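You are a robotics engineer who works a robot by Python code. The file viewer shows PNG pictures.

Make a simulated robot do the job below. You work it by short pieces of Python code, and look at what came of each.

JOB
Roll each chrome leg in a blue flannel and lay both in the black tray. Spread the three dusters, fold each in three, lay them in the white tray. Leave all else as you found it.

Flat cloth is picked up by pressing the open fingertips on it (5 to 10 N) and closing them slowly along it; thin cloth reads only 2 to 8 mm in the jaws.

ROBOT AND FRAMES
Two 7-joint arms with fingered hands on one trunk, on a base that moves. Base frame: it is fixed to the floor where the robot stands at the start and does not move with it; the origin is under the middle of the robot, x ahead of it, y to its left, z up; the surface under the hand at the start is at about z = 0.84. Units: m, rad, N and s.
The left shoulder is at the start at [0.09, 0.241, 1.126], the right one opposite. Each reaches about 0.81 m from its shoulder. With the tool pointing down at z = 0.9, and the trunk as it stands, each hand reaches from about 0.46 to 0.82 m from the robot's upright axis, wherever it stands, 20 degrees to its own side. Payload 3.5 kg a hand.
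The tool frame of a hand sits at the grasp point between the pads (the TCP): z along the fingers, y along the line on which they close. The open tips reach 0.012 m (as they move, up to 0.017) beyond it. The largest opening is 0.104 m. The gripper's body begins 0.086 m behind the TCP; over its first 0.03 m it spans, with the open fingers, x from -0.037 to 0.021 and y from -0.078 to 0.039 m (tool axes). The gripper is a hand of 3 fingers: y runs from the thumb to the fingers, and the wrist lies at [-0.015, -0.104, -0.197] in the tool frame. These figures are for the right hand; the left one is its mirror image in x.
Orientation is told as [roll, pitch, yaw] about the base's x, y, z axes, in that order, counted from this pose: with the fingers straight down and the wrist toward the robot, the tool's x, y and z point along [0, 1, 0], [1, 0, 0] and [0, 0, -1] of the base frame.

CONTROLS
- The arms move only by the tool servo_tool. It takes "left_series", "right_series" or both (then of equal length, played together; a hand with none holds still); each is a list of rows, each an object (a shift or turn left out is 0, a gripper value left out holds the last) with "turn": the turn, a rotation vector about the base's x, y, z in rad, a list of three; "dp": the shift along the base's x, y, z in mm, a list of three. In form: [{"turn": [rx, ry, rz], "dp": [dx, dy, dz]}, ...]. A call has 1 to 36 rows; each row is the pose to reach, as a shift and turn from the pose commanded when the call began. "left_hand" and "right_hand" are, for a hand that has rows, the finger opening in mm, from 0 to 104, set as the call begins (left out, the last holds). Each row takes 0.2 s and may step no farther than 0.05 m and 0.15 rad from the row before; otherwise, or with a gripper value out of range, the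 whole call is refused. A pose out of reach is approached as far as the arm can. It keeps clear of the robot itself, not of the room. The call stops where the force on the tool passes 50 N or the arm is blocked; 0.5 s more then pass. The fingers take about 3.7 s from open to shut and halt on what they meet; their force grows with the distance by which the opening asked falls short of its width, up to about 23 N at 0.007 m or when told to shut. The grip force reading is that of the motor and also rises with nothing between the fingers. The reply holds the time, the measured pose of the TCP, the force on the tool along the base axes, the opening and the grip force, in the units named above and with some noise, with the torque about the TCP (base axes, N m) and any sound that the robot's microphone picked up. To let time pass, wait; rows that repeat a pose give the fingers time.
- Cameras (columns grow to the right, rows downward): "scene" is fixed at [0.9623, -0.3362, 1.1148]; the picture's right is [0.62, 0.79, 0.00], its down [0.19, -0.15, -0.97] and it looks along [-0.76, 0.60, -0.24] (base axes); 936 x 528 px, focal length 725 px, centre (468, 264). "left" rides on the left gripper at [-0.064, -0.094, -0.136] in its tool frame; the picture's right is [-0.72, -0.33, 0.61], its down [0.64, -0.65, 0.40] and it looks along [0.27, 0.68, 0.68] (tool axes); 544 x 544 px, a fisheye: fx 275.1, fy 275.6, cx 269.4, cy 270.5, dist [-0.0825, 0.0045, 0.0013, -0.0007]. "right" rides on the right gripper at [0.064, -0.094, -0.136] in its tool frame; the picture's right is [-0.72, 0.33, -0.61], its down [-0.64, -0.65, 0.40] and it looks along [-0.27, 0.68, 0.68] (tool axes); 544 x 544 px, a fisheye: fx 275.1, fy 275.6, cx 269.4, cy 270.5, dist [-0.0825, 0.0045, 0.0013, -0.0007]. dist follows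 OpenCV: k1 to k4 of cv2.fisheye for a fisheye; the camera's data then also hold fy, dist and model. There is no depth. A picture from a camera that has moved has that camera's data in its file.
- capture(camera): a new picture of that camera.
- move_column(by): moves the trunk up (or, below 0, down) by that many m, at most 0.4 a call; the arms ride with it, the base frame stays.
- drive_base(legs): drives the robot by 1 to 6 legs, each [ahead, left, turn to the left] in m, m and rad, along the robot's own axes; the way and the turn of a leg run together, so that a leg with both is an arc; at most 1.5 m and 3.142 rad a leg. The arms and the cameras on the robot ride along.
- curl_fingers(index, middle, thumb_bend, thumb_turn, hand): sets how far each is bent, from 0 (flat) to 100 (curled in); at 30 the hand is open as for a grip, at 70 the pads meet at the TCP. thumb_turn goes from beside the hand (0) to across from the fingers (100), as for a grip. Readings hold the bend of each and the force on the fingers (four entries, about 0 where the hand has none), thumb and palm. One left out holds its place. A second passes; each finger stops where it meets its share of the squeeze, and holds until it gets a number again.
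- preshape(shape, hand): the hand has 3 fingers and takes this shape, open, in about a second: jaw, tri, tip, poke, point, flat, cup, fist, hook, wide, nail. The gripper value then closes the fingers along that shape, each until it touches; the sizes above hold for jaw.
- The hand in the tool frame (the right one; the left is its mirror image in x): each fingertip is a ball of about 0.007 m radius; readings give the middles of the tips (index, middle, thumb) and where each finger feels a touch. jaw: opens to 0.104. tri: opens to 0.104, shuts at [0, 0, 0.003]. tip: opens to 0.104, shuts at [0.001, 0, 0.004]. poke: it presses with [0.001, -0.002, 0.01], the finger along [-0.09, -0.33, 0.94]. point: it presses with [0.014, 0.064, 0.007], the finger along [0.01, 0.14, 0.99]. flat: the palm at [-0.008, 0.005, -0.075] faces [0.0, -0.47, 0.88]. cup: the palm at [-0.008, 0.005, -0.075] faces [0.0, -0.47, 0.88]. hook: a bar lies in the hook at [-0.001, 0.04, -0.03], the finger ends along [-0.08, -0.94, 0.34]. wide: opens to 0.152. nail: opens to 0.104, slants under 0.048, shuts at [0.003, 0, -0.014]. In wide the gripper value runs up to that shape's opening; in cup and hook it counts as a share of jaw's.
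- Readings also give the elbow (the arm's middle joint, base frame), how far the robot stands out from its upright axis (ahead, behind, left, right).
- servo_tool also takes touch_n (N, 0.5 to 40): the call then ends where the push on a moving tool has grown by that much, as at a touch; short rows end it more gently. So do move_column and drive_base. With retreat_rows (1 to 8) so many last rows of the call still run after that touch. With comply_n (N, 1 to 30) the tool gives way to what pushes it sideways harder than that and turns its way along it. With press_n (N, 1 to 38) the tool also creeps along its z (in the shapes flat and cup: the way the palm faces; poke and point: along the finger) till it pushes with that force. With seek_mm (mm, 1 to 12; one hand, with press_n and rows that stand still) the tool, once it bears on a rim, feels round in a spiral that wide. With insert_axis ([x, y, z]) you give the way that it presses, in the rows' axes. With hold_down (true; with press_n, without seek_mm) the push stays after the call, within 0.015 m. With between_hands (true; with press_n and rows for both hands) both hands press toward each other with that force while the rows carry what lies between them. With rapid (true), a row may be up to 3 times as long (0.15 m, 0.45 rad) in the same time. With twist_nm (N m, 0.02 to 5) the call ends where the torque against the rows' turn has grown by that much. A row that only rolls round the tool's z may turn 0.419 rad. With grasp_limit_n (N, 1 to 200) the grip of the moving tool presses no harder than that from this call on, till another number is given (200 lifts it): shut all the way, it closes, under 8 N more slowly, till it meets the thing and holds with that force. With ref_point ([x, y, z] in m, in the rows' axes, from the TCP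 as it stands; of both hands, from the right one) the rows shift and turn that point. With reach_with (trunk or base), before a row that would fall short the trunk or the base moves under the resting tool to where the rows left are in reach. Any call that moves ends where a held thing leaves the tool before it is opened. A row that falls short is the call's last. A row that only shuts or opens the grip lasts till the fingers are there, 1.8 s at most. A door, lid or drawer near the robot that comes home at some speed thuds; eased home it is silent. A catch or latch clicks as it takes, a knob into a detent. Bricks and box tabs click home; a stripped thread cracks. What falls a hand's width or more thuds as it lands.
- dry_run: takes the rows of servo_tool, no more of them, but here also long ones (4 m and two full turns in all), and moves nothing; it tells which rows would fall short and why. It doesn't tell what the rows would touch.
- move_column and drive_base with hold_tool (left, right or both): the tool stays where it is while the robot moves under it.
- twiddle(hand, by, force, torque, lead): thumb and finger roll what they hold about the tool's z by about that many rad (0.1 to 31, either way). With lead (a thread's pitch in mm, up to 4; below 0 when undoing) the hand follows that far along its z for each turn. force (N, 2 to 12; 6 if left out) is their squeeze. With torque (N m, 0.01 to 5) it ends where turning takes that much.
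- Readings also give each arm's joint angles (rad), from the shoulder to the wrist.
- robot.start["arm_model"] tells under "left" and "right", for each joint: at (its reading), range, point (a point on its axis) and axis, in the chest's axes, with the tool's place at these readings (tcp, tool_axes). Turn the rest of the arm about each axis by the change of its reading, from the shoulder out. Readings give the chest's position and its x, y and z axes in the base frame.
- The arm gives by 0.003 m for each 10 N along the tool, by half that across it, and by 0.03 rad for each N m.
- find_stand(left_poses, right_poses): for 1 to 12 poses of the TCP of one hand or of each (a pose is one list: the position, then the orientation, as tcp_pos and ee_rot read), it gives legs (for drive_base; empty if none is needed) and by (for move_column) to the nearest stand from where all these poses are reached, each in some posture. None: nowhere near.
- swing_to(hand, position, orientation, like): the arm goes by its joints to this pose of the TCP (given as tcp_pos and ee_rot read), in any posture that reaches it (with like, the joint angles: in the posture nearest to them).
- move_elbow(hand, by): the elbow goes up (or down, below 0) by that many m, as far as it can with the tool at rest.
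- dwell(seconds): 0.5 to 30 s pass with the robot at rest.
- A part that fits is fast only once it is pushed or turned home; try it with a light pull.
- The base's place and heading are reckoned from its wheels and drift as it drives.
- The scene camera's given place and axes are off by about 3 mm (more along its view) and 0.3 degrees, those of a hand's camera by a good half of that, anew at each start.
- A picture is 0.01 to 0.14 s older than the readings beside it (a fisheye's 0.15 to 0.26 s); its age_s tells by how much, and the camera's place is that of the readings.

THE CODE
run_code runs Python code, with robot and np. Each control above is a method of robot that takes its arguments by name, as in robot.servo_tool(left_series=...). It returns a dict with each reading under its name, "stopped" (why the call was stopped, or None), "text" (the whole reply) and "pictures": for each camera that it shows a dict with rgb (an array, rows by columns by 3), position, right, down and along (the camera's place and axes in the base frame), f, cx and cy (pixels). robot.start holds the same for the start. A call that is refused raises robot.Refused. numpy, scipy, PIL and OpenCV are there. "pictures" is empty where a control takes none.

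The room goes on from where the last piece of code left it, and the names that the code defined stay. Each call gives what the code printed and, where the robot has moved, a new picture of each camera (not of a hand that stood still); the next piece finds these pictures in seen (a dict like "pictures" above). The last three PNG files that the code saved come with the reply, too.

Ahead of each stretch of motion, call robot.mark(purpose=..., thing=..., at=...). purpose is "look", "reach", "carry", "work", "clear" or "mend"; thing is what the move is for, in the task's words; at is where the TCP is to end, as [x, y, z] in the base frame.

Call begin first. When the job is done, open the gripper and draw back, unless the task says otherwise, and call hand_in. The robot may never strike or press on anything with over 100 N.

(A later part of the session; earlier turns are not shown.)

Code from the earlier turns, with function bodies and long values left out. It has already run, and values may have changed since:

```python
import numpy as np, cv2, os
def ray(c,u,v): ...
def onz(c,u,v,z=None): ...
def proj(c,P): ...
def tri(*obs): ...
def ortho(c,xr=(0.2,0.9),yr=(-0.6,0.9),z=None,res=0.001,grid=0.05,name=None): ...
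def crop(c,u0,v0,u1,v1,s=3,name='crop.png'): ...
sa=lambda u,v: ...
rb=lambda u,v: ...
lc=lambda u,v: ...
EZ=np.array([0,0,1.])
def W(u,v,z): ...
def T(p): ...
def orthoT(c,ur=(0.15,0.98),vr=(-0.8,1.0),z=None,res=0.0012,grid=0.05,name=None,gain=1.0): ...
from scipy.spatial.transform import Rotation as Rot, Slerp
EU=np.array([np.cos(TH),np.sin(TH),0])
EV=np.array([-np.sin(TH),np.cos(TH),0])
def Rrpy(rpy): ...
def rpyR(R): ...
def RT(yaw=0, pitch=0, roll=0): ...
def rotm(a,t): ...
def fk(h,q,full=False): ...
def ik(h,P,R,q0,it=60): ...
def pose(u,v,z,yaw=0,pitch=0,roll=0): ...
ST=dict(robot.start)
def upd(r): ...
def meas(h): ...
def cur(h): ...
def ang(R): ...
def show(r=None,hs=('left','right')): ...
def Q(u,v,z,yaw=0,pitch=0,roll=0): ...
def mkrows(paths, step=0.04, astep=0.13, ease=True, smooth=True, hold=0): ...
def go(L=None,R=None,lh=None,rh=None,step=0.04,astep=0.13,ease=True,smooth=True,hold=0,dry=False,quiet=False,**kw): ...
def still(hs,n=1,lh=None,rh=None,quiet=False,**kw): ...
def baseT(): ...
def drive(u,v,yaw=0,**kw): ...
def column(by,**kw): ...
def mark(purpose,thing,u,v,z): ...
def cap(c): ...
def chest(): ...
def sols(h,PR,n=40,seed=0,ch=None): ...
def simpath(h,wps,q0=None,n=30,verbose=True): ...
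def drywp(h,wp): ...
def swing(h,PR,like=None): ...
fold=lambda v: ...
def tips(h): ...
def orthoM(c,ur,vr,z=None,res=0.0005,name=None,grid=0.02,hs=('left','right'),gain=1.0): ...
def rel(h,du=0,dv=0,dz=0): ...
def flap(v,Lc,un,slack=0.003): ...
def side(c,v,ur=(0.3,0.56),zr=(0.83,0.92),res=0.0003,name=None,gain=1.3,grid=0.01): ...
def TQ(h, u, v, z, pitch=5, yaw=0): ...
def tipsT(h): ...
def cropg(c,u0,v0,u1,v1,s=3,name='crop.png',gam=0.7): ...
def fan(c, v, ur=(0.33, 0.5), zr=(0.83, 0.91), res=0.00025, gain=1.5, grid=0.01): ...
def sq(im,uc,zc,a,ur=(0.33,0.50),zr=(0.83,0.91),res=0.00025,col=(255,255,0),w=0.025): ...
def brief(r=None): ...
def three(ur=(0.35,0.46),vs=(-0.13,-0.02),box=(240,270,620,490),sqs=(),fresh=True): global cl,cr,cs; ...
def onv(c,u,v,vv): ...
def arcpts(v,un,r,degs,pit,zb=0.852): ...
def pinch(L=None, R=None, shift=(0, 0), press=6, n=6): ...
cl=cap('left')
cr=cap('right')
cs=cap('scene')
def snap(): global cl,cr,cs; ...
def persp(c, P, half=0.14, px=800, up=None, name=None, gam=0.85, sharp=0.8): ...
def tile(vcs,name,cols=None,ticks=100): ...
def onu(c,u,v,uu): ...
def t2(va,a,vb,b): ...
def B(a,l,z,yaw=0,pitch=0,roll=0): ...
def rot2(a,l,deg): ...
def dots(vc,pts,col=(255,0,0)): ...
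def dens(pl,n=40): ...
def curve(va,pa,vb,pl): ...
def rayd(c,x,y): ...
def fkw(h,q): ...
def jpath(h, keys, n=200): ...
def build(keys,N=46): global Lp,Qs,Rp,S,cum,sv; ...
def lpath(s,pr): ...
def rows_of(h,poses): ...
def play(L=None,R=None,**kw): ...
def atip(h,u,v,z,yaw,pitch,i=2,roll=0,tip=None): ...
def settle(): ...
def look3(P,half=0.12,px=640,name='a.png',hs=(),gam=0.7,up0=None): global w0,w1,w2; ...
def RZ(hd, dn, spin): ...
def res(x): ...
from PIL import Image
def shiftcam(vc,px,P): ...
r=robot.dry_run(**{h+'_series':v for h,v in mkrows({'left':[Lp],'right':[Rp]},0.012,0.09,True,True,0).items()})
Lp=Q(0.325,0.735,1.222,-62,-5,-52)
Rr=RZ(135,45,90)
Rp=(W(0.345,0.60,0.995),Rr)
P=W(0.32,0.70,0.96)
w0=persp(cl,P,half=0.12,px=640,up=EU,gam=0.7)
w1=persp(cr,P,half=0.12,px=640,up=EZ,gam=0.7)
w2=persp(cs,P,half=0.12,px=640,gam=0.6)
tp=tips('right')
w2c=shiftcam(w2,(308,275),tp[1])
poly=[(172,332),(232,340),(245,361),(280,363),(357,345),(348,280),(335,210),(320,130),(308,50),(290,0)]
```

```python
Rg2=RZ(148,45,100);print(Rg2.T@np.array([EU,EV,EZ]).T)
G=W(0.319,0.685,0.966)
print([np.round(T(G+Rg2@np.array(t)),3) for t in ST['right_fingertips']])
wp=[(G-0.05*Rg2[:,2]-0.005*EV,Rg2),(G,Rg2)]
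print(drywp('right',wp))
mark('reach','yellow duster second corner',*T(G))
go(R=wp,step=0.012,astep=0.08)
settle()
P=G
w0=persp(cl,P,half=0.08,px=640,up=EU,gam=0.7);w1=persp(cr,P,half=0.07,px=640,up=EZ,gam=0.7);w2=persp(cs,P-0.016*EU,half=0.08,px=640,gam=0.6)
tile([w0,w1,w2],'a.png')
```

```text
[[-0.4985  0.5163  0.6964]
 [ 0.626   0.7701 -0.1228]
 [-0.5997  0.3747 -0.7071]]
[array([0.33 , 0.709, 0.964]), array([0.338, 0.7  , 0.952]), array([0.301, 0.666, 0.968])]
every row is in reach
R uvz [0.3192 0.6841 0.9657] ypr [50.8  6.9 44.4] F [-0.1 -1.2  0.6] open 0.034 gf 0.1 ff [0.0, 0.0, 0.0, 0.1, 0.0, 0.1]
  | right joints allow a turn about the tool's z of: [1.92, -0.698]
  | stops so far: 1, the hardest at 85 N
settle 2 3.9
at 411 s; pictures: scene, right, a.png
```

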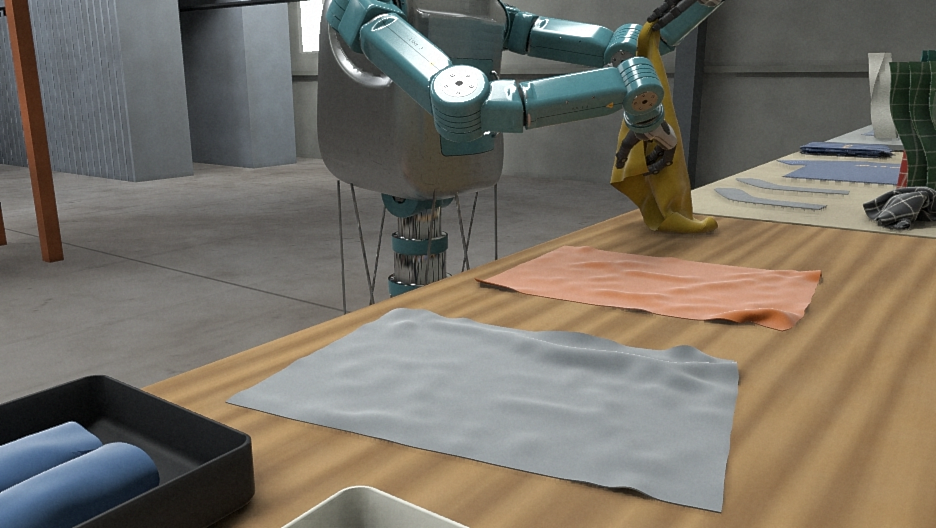

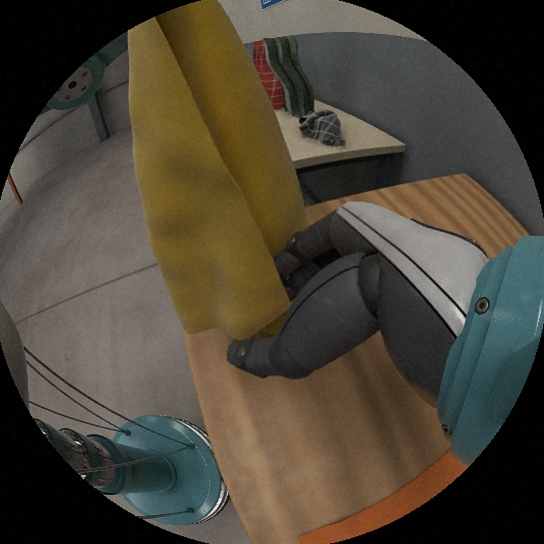

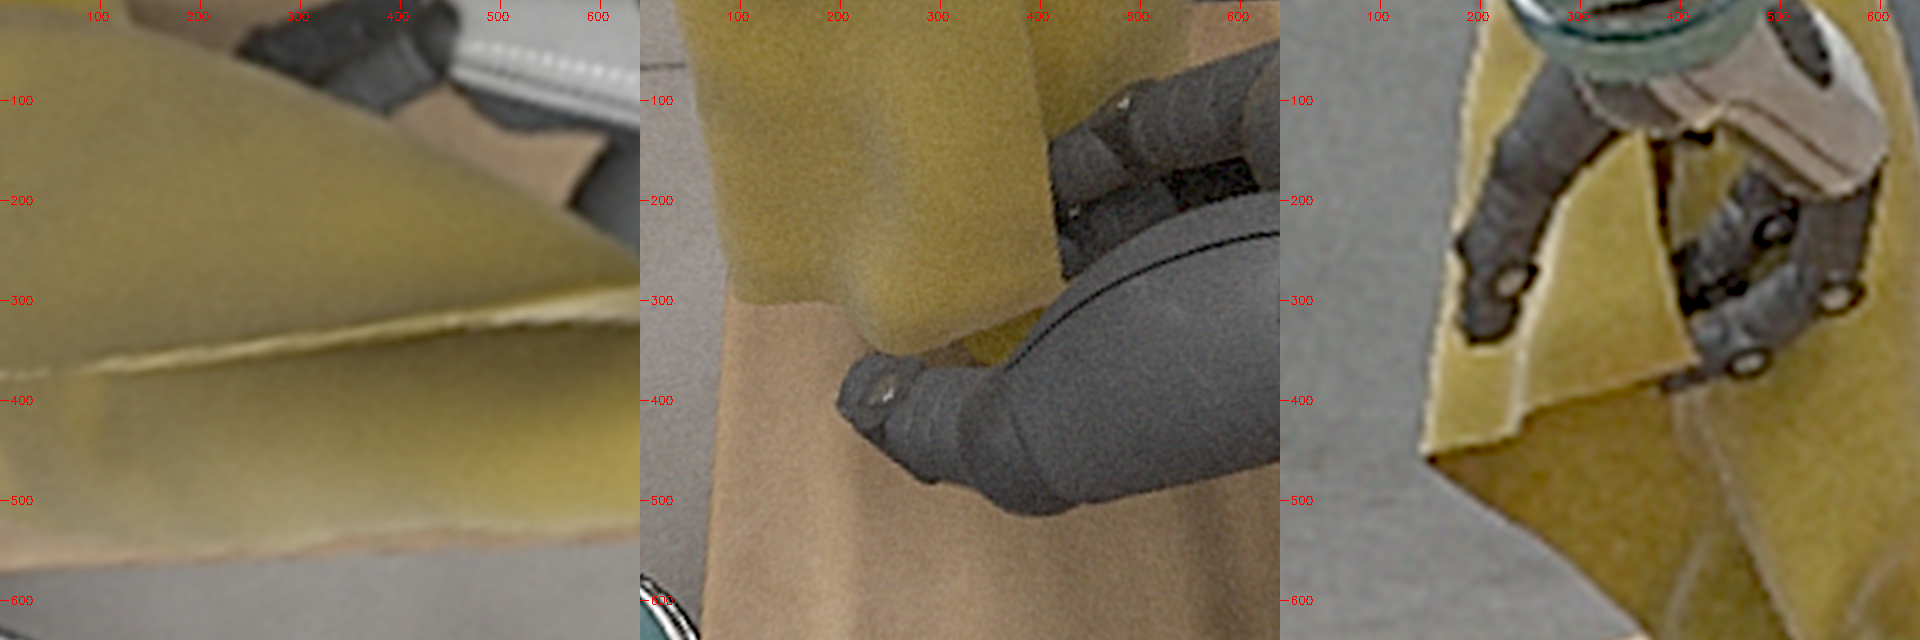

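```python
go(R=[(G+W(0.001,0,0.004),Rg2)],rh=0,step=0.002,ease=False,hold=8,grasp_limit_n=7)
snap()
w0=persp(cl,P,half=0.08,px=640,up=EU,gam=0.7);w1=persp(cr,P,half=0.07,px=640,up=EZ,gam=0.7);w2=persp(cs,P-0.016*EU,half=0.08,px=640,gam=0.6)
tile([w0,w1,w2],'a.png')
# plan of the stretch
Ls=Q(0.50,0.83,1.17,0,-10,-40);Rs=Q(0.50,0.59,1.17,0,-15,10)
Lm=Q(0.40,0.79,1.20,-35,-8,-46);Rm_=(W(0.37,0.63,1.05),Slerp([0,1],Rot.from_matrix([Rg2,Rs[1]]))(0.45).as_matrix())
simpath('left',[Lm,Ls]);simpath('right',[Rm_,Rs]);print(drywp('left',[Lm,Ls]),drywp('right',[Rm_,Rs]))
```

```text
R uvz [0.3208 0.6839 0.9698] ypr [50.8  6.9 44.4] F [ 0.4 -1.6 -0.5] open 0.0 gf 7.0 ff [0.0, 0.1, 0.1, 0.0, 0.1, 0.0]
  | right joints allow a turn about the tool's z of: [1.92, -0.698]
  | stops so far: 1, the hardest at 85 N
[0.4  0.79 1.2 ] [ 1.27  0.5  -0.47  1.27  1.67 -1.48  0.19] elbow [0.1597 1.0359 1.1574] err 0.0
[0.5  0.83 1.17] [ 1.22  0.57 -0.57  1.4   1.14 -1.13  0.65] elbow [0.1475 1.0518 1.1471] err 0.0001
[0.37 0.63 1.05] [ 1.17  0.47 -0.9   1.65  1.19 -1.23  0.62] elbow [0.1464 0.303  1.1201] err 0.0001
[0.5  0.59 1.17] [ 1.51  0.32 -1.    1.42  0.68 -1.36  0.92] elbow [0.1867 0.3488 1.2057] err 0.0001
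every row is in reach every row is in reach
at 416 s; pictures: scene, right, a.png
```

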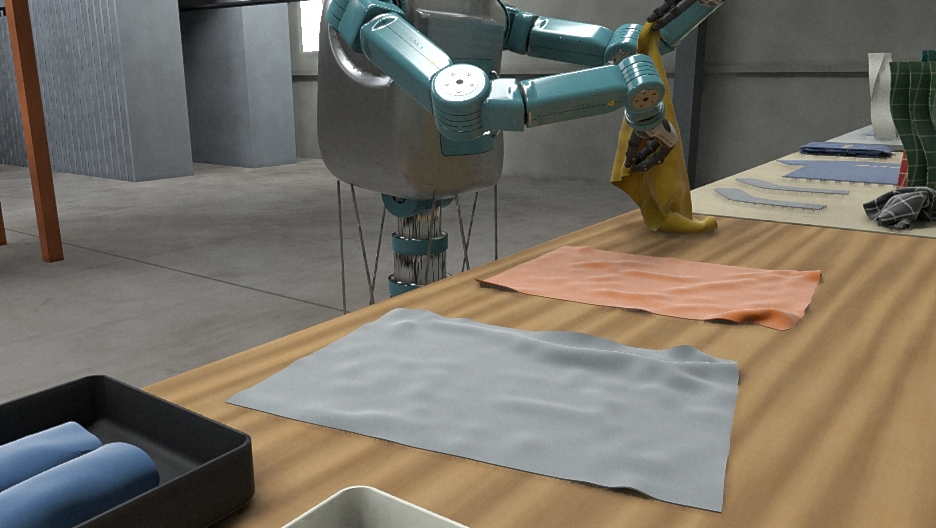

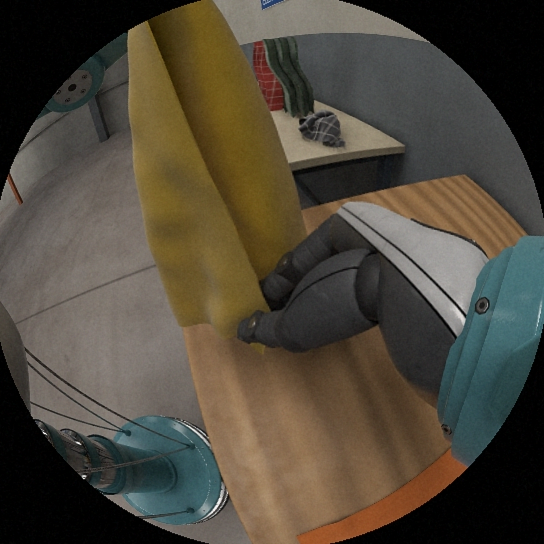

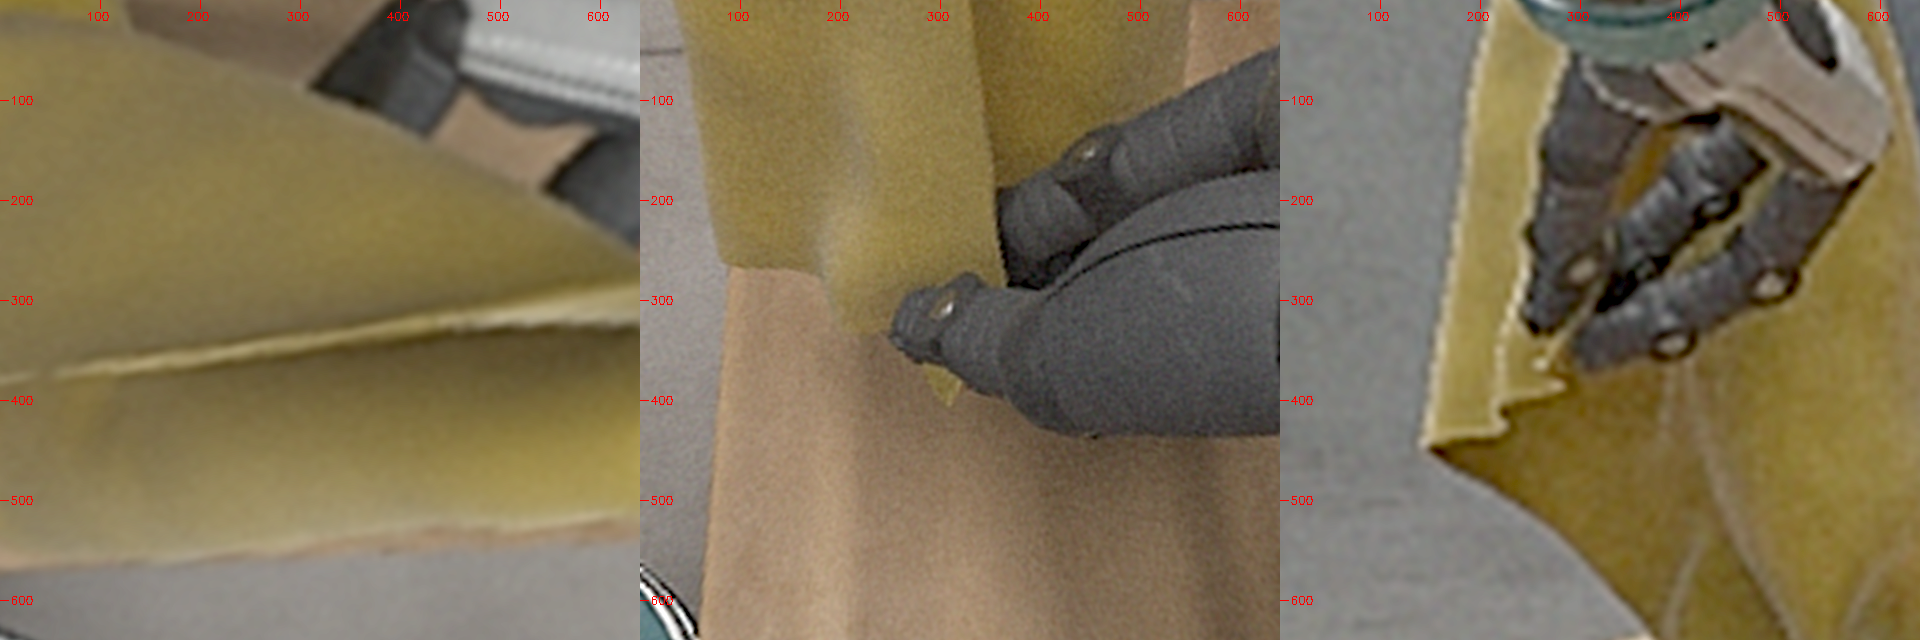

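```python
def lerpP(a,b,s): return (a[0]+(b[0]-a[0])*s,Slerp([0,1],Rot.from_matrix([a[1],b[1]]))(s).as_matrix())
L0,R0_=cur('left'),cur('right')
def RP(yaw,pitch,roll): return RT(yaw,pitch,roll)
Ls=Q(0.56,0.835,1.275,0,-35,-35);Rs=Q(0.56,0.587,1.275,0,-35,8)
d0=L0[0]-R0_[0];d1=Ls[0]-Rs[0]
WL=[];WR=[]
for s in (0.2,0.4,0.6,0.8,1.0):
    l=lerpP(L0,Ls,s);d=d0/np.linalg.norm(d0)*(1-s)+d1/np.linalg.norm(d1)*s;d/=np.linalg.norm(d)
    WL.append(l);WR.append((l[0]-d*0.248,lerpP(R0_,Rs,s)[1]))
    print(T(WL[-1][0]),T(WR[-1][0]))
far=[Q(0.70,0.835,1.26,0,-58,-30),Q(0.70,0.587,1.26,0,-58,8)]
end=[Q(0.265,0.835,0.865,0,-25,-30),Q(0.265,0.587,0.865,0,-25,8)]
print(drywp('left',WL+[far[0],end[0]]));print(drywp('right',WR+[far[1],end[1]]))
simpath('left',WL+[far[0],end[0]]);simpath('right',WR+[far[1],end[1]])
def campos(h,P): return P[0]+P[1]@np.array([-0.064 if h=='left' else 0.064,-0.094,-0.136])
for l,r_ in zip(WL,WR): print(T(campos('left',l)),T(campos('right',r_)),T(r_[0]+r_[1]@np.array([-0.015,-0.104,-0.197])))
```

```text
[0.372  0.755  1.2326] [0.3675 0.6526 1.0068]
[0.419  0.775  1.2432] [0.4153 0.6114 1.0569]
[0.466  0.795  1.2538] [0.4635 0.5804 1.1296]
[0.513  0.815  1.2644] [0.5119 0.5735 1.2079]
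[0.56  0.835 1.275] [0.56  0.587 1.275]
left hand would fall short: row 6 (row 6: the arm is stretched; short by 0.031 m and 0.087 rad; another posture of the arm reaches the last pose; with reach_with the robot looks for a place from which the rows are in reach)
right hand would fall short: row 6 (row 6: the arm is stretched; short by 0.019 m and 0.052 rad; another posture of the arm reaches the last pose; with reach_with the robot looks for a place from which the rows are in reach)
[0.372  0.755  1.2326] [ 1.39  0.38 -0.49  1.13  1.78 -1.62  0.08] elbow [0.1812 1.0013 1.1848] err 0.0
[0.419  0.775  1.2432] [ 1.39  0.44 -0.48  1.18  1.65 -1.46  0.1 ] elbow [0.175  1.0183 1.1862] err 0.0
[0.466  0.795  1.2538] [ 1.38  0.48 -0.48  1.24  1.49 -1.27  0.15] elbow [0.1697 1.0294 1.1839] err 0.0
[0.513  0.815  1.2644] [ 1.36  0.5  -0.5   1.27  1.28 -1.07  0.25] elbow [0.1671 1.0333 1.1804] err 0.0
[0.56  0.835 1.275] [ 1.36  0.48 -0.53  1.27  1.01 -0.89  0.41] elbow [0.1693 1.0271 1.1773] err 0.0
[0.7   0.835 1.26 ] [ 1.59  0.09 -0.13  0.24  1.72 -0.43 -1.25] elbow [0.2017 0.9234 1.2422] err 0.0241
[0.265 0.835 0.865] [-0.24  0.49 -0.17  2.1   0.51 -0.45  0.38] elbow [-0.1616  1.0424  0.9761] err 0.011
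[0.3675 0.6526 1.0068] [ 1.1   0.37 -0.87  1.38  1.42 -1.18  0.23] elbow [0.1477 0.3325 1.0985] err 0.0
[0.4153 0.6114 1.0569] [ 1.17  0.47 -0.85  1.5   1.23 -1.13  0.4 ] elbow [0.1478 0.3042 1.1217] err 0.0
[0.4635 0.5804 1.1296] [ 1.3   0.49 -0.84  1.54  1.01 -1.14  0.56] elbow [0.1578 0.2978 1.1553] err 0.0
[0.5119 0.5735 1.2079] [ 1.45  0.41 -0.87  1.46  0.75 -1.16  0.71] elbow [0.1769 0.3217 1.1945] err 0.0
[0.56  0.587 1.275] [ 1.6   0.24 -0.94  1.26  0.44 -1.15  0.84] elbow [0.1934 0.3718 1.2336] err 0.0
[0.7   0.587 1.26 ] [ 1.62 -0.16 -0.43  0.25 -0.64 -0.16  1.13] elbow [0.1924 0.4797 1.2485] err 0.0206
[0.265 0.587 0.865] [ 0.57 -0.37 -1.43  0.06 -1.38 -1.04  2.72] elbow [0.0222 0.5579 0.9992] err 0.2338
[0.3381 0.8778 1.3559] [0.313  0.5771 1.1576] [0.368  0.4934 1.1632]
[0.343  0.8857 1.3589] [0.3203 0.5587 1.197 ] [0.3557 0.4668 1.2162]
[0.353  0.8844 1.3571] [0.3361 0.5568 1.2505] [0.3484 0.4616 1.2796]
[0.3707 0.8754 1.3512] [0.3624 0.5832 1.3027] [0.3502 0.4898 1.3371]
[0.398  0.8606 1.3424] [0.4006 0.6314 1.3387] [0.3641 0.5447 1.3734]
at 420 s; pictures: scene
```

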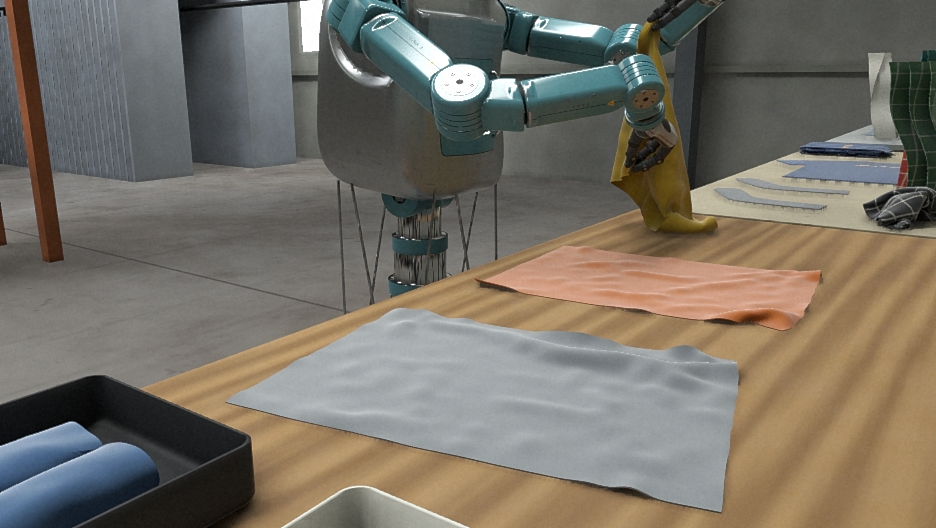

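```python
mark('work','spread yellow duster: stretch the short edge',0.56,0.71,1.275)
go(L=WL,R=WR,step=0.022,astep=0.09,grasp_limit_n=20)
settle()
look3(W(0.55,0.71,1.06),half=0.27,up0=EZ)
```

```text
L uvz [0.5616 0.8326 1.2748] ypr [ -0.4 -35.  -34.6] F [-0.9 -4.2  0.3] open 0.0 gf 19.8 ff [0.0, 0.0, 0.0, 0.0, 0.0, 0.1]
R uvz [0.56   0.5862 1.2754] ypr [  0.2 -34.8   8.1] F [-0.  -0.1 -2.6] open 0.0 gf 19.8 ff [0.0, 0.0, 0.0, 0.0, 0.1, 0.1]
  | left joints allow a turn about the tool's z of: [0.873, -1.571]
  | right joints allow a turn about the tool's z of: [1.047, -1.222]
  | stops so far: 1, the hardest at 85 N
settle 4 6.3
at 430 s; pictures: scene, right, left, a.png
```

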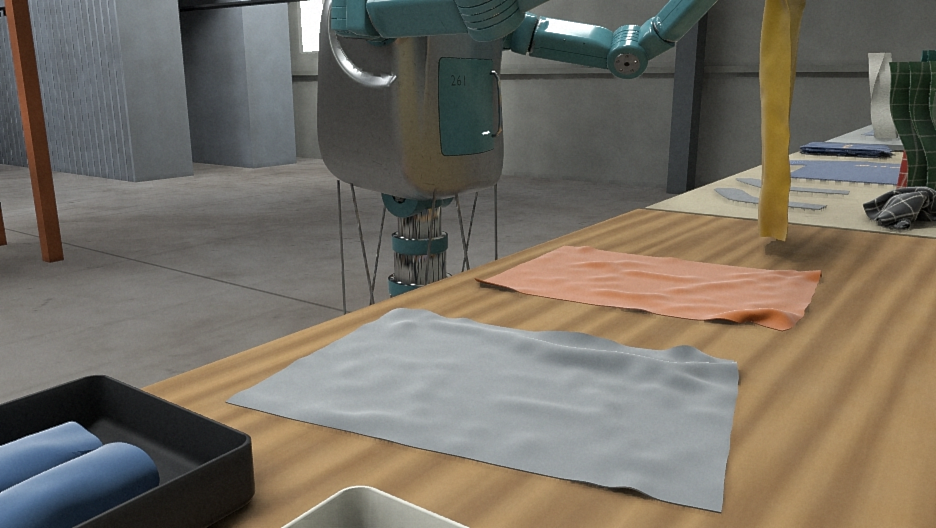

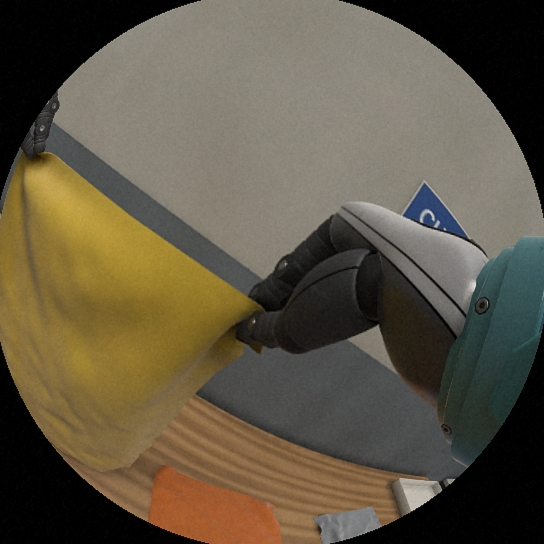

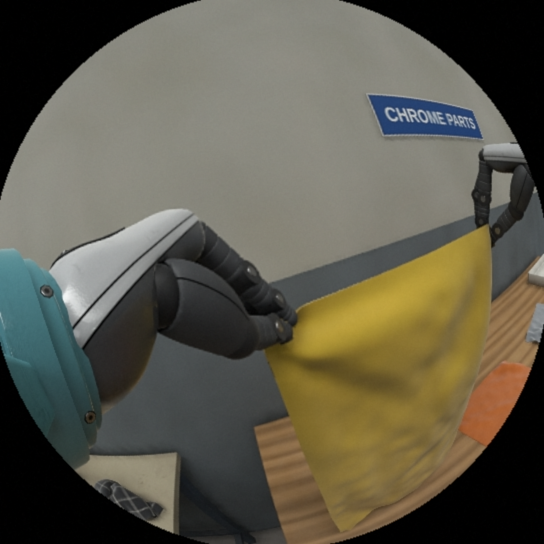

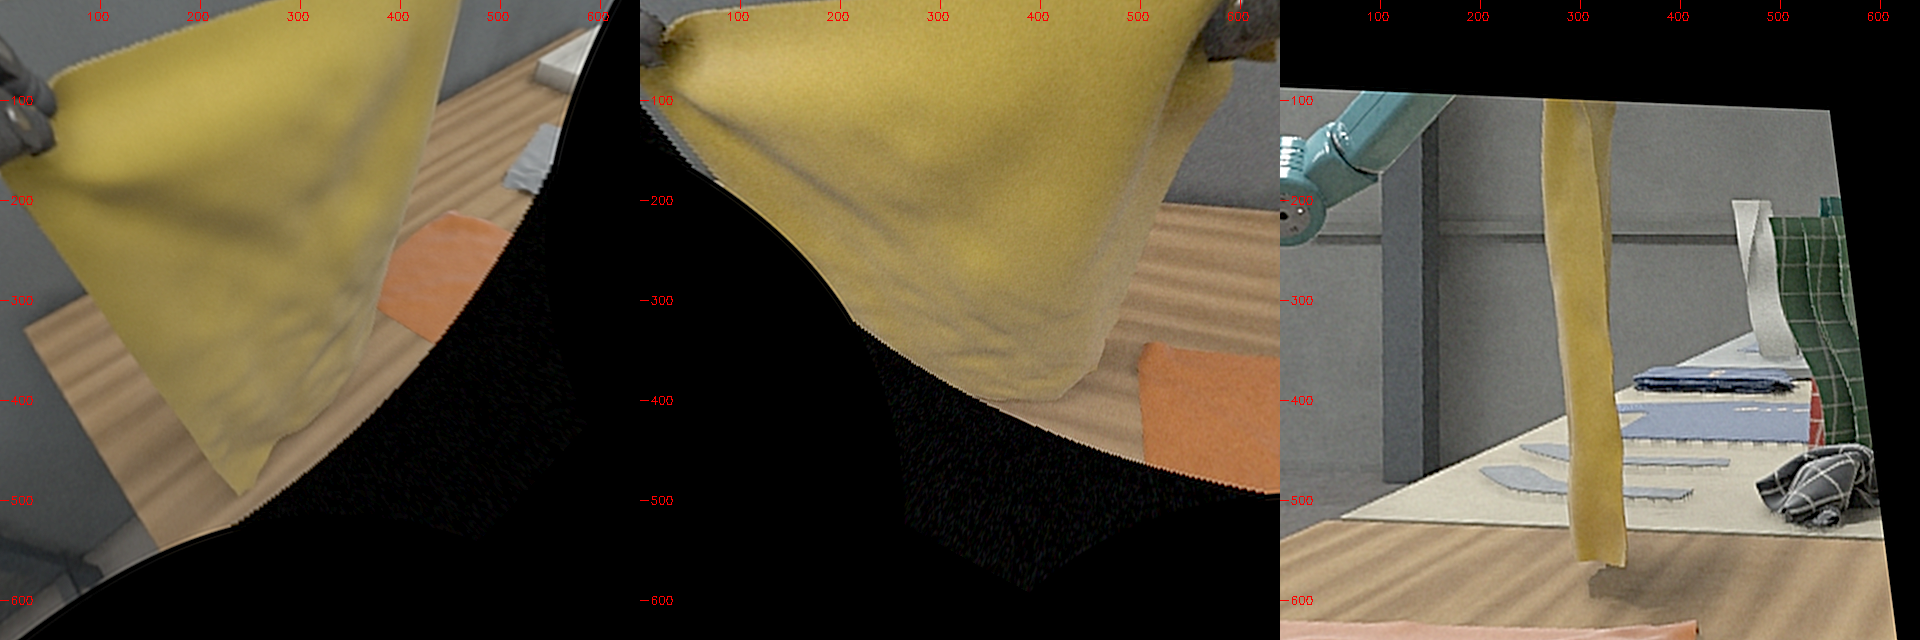

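```python
def pair(u,z,pitch,vl=0.835,vr=0.587,rl=-32,rr=8): return Q(u,vl,z,0,pitch,rl),Q(u,vr,z,0,pitch,rr)
pts=[(0.63,1.272,-50),(0.655,1.258,-55),(0.635,1.225,-53),(0.56,1.145,-46),(0.45,1.04,-38),(0.34,0.935,-30),(0.275,0.877,-27),(0.258,0.862,-25)]
WL=[pair(*p)[0] for p in pts];WR=[pair(*p)[1] for p in pts]
rows=mkrows({'left':WL,'right':WR},0.028,0.09,True,True,0);print(len(rows['left']))
r=robot.dry_run(**{h+'_series':v for h,v in rows.items()});print(r['text'].split('\n')[0])
if r['text'].startswith('every'):
    mark('work','spread yellow duster: lay it down',0.258,0.71,0.862)
    go(L=WL,R=WR,step=0.028,astep=0.09)
    settle()
    look3(W(0.42,0.71,0.85),half=0.27)
```

```text
29
every row is in reach
L uvz [0.26   0.8325 0.8624] ypr [  0.1 -25.1 -31.9] F [ 0.1 -3.5  1.7] open 0.0 gf 19.9 ff [0.0, 0.0, 0.0, 0.0, 0.1, 0.1]
R uvz [0.2582 0.5859 0.8629] ypr [  0.1 -25.    7.9] F [ 2.1  0.6 -1.1] open 0.0 gf 19.8 ff [0.1, 0.0, 0.0, 0.0, 0.0, 0.0]
  | left joints allow a turn about the tool's z of: [5.061, -0.698]
  | right joints allow a turn about the tool's z of: [1.396, -1.92]
  | stops so far: 1, the hardest at 85 N
settle 1 3.5
at 440 s; pictures: scene, right, left, a.png
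```

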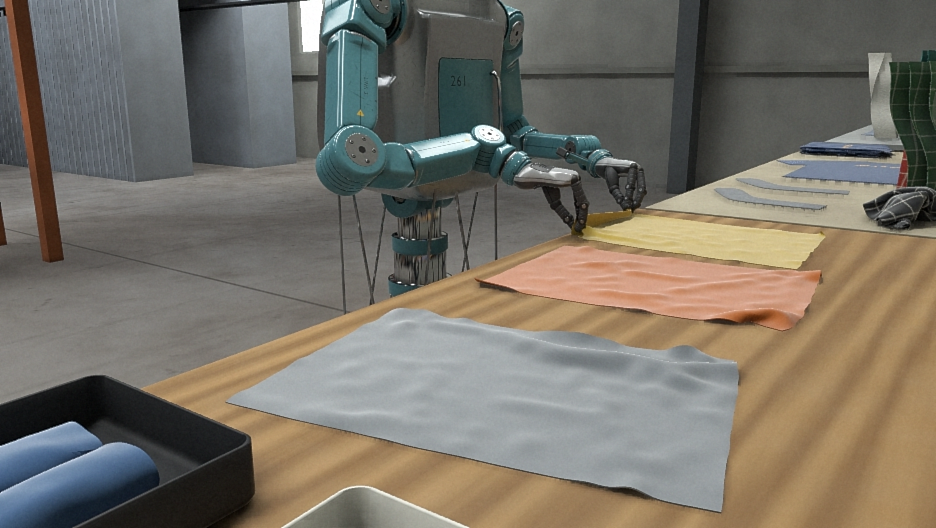

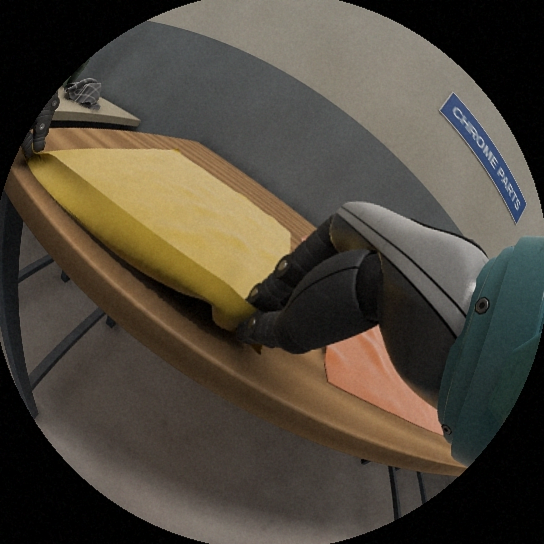

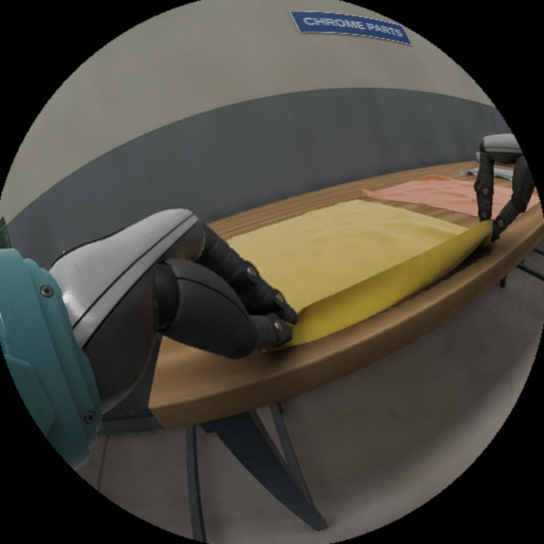

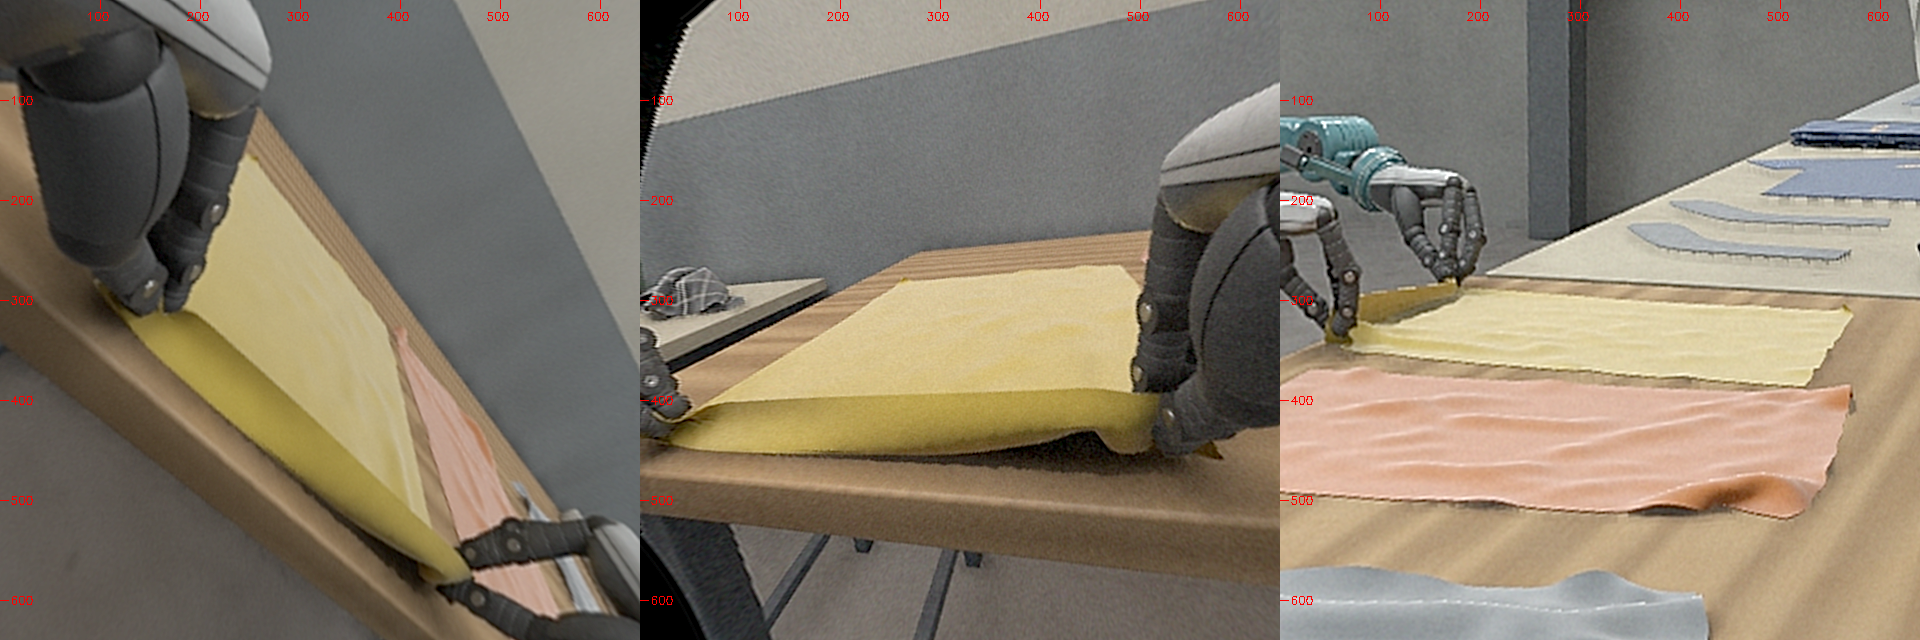

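```python
mark('clear','yellow duster',0.30,0.71,1.0)
a=pair(0.250,0.860,-25)
go(L=[a[0]],R=[a[1]],lh=40,rh=40,step=0.002,ease=False,hold=2,quiet=True,grasp_limit_n=200)
wl=[Q(0.232,0.835,0.868,0,-22,-30),Q(0.225,0.835,0.895,0,-18,-22),Q(0.28,0.835,0.97,0,-8,-8),Q(0.33,0.835,1.0,0,0,0)]
wr=[Q(0.232,0.587,0.866,0,-22,8),Q(0.225,0.587,0.895,0,-18,6),Q(0.28,0.587,0.97,0,-8,2),Q(0.33,0.587,1.0,0,0,0)]
go(L=wl,R=wr,lh=50,rh=50,step=0.02,astep=0.09)
settle()
a=orthoT(cl,(0.17,0.75),(0.48,0.96),z=0.844,res=0.0007);b=orthoT(cr,(0.17,0.75),(0.48,0.96),z=0.844,res=0.0007)
Image.fromarray(np.hstack([a,b])).save('a.png')
```

```text
L uvz [0.3311 0.8326 1.0003] ypr [-0.3  0.2  0. ] F [-0.2 -1.9  0.4] open 0.0492 gf 0.1 ff [0.0, 0.0, 0.0, 0.0, 0.0, 0.0]
R uvz [0.3302 0.5861 1.0008] ypr [ 0.2  0.1 -0. ] F [-0.   0.3 -0.5] open 0.0514 gf 0.0 ff [0.0, 0.0, 0.0, 0.0, 0.0, 0.0]
  | left joints allow a turn about the tool's z of: [3.84, -0.175]
  | right joints allow a turn about the tool's z of: [1.92, -3.84]
  | stops so far: 1, the hardest at 85 N
settle 1 3.6
at 445 s; pictures: scene, right, left, a.png
```

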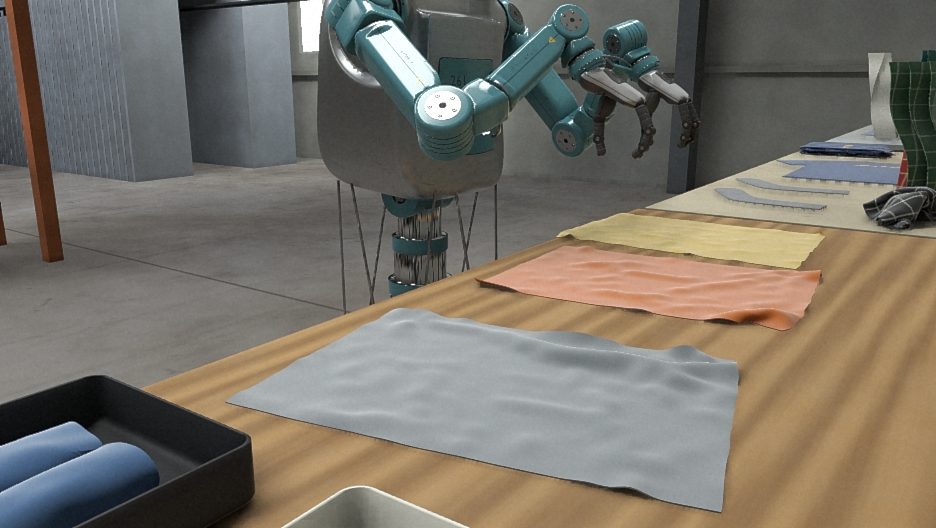

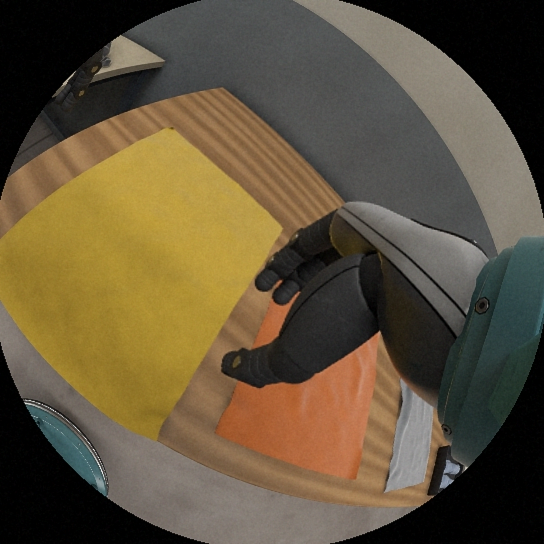

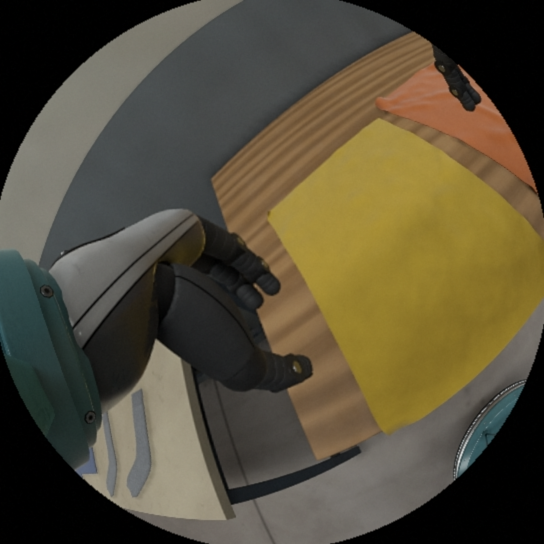

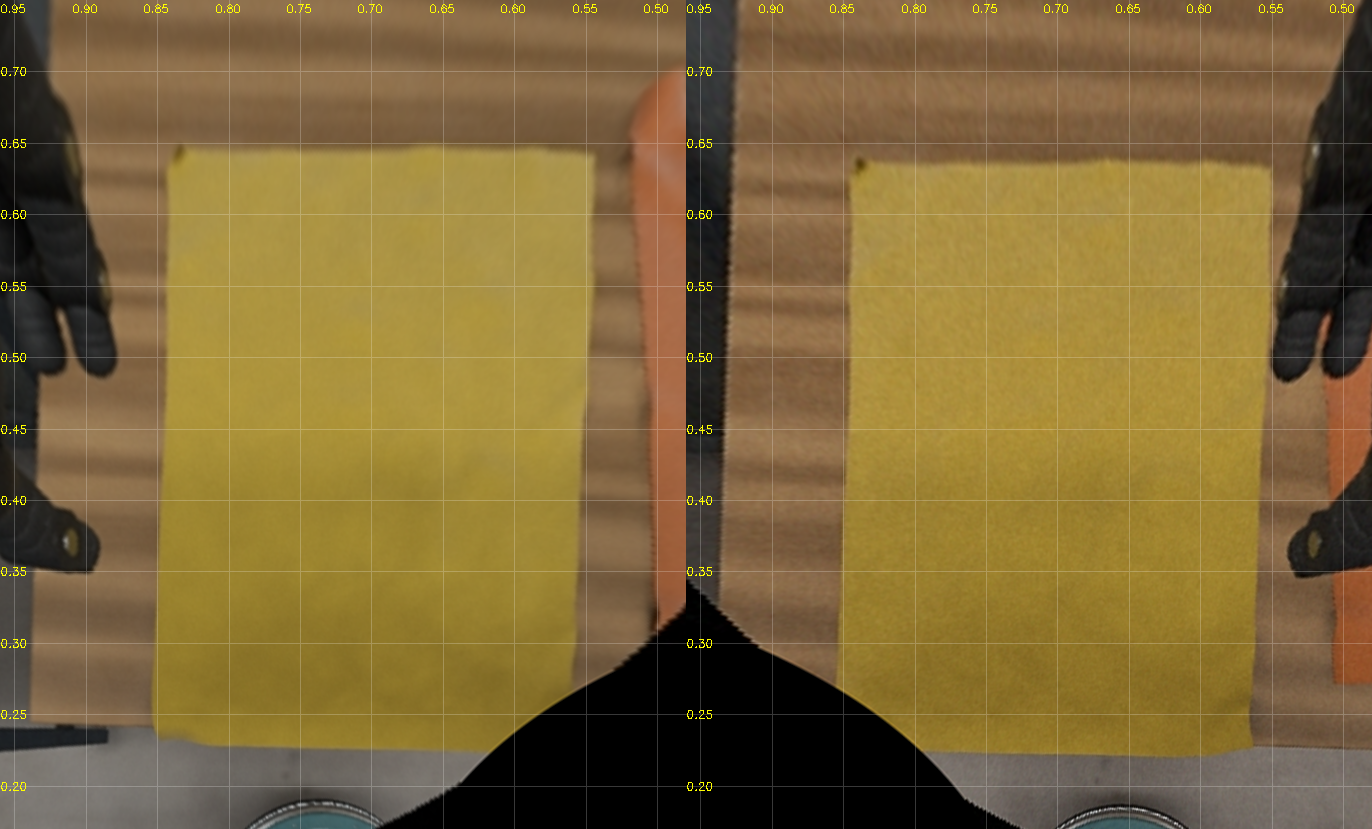

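```python
mark('reach','yellow duster fold line',0.33,0.71,1.0)
drive(-0.27,0.705,-1.5,hold_tool='both')
snap()
a=orthoT(cl,(0.17,0.75),(0.48,0.96),z=0.844,res=0.0007);b=orthoT(cr,(0.17,0.75),(0.48,0.96),z=0.844,res=0.0007)
Image.fromarray(np.hstack([a,b])).save('a.png');print(ST['left_joint angles'],ST['right_joint angles'],ST['chest position'])
```

```text
base [-0.273   0.6999 -1.5874]
L uvz [0.329  0.8322 1.0005] ypr [-0.2  0.4  0.1] F [-0.4 -0.6  0. ] open 0.0492 gf 0.0 ff [0.0, 0.0, 0.0, 0.0, 0.0, 0.0]
R uvz [0.3277 0.5856 1.0004] ypr [-0.2  0.3 -0.1] F [ 0.5  0.6 -0.4] open 0.0514 gf 0.1 ff [0.0, 0.0, 0.0, 0.0, 0.0, 0.1]
  | stops so far: 1, the hardest at 85 N
[0.892, 0.14, -0.435, 1.593, 0.178, -1.677, 0.452] [1.072, 0.255, -0.78, 1.518, 0.417, -1.576, 0.712] [-0.43, 0.603, 1.2407]
at 449 s; pictures: scene, a.png
```

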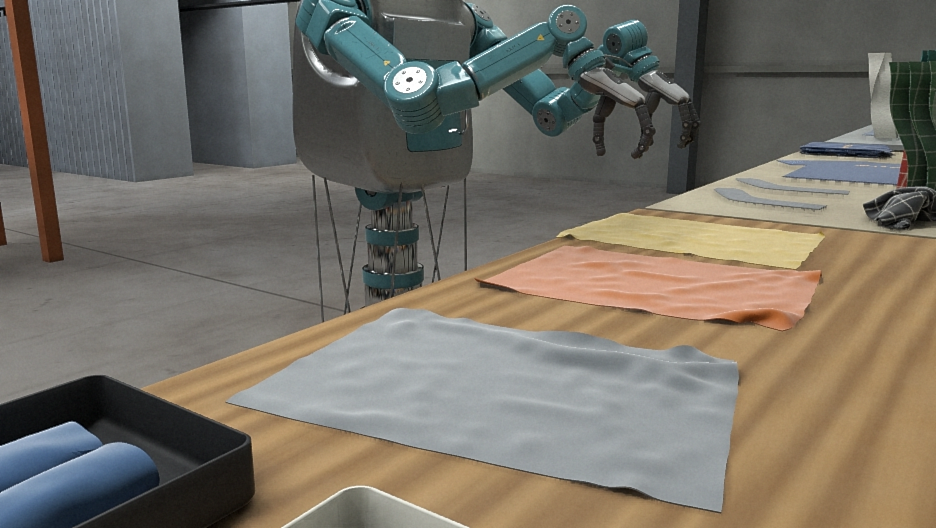

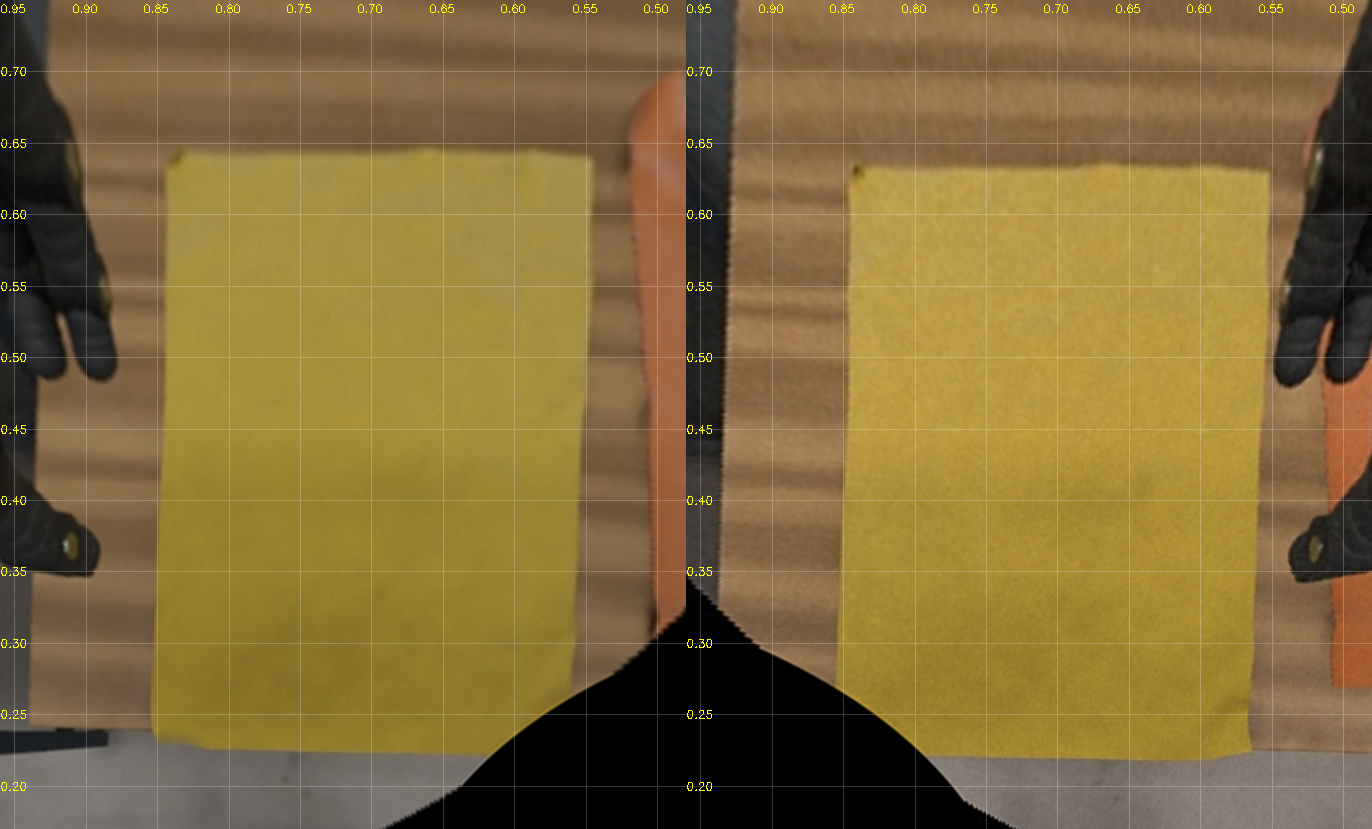

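```python
yw=-1.3
Lq=lambda u,z,p=0,v=0.832:Q(u,v,z,yw,p,0)
Rq=lambda u,z,p=0,v=0.580:Q(u-0.006,v,z,yw,p,0)
mark('reach','yellow duster fold line',0.356,0.706,0.855)
go(L=[Lq(0.355,0.90),Lq(0.358,0.862)],R=[Rq(0.355,0.90),Rq(0.358,0.862)],step=0.025,quiet=True)
print(tipsT('left'),tipsT('right'))
pinch(Lq(0.358,0.854),Rq(0.358,0.854),press=7,n=9)
snap()
look3(W(0.36,0.705,0.86),half=0.17,up0=EZ)
```

```text
[[0.3905 0.8257 0.8578]
 [0.3905 0.8428 0.858 ]
 [0.3247 0.8334 0.8599]] [[0.3833 0.5855 0.8578]
 [0.3835 0.5669 0.8577]
 [0.3178 0.58   0.8584]]
L uvz [0.3583 0.8319 0.8561] ypr [-1.3 -0.5 -0.2] F [-1.3 -1.5  7.1] open 0.0 gf 22.9 ff [0.0, 0.0, 0.0, 0.0, 0.1, 0.0]
R uvz [0.3524 0.5802 0.8541] ypr [-1.2 -0.3  0.4] F [ 0.2 -0.3  6.6] open 0.0 gf 23.5 ff [0.1, 0.0, 0.1, 0.1, 0.0, 0.0]
  | left joints allow a turn about the tool's z of: [1.222, -1.222]
  | right joints allow a turn about the tool's z of: [1.047, -1.047]
  | stops so far: 1, the hardest at 85 N
at 456 s; pictures: scene, right, left, a.png
```

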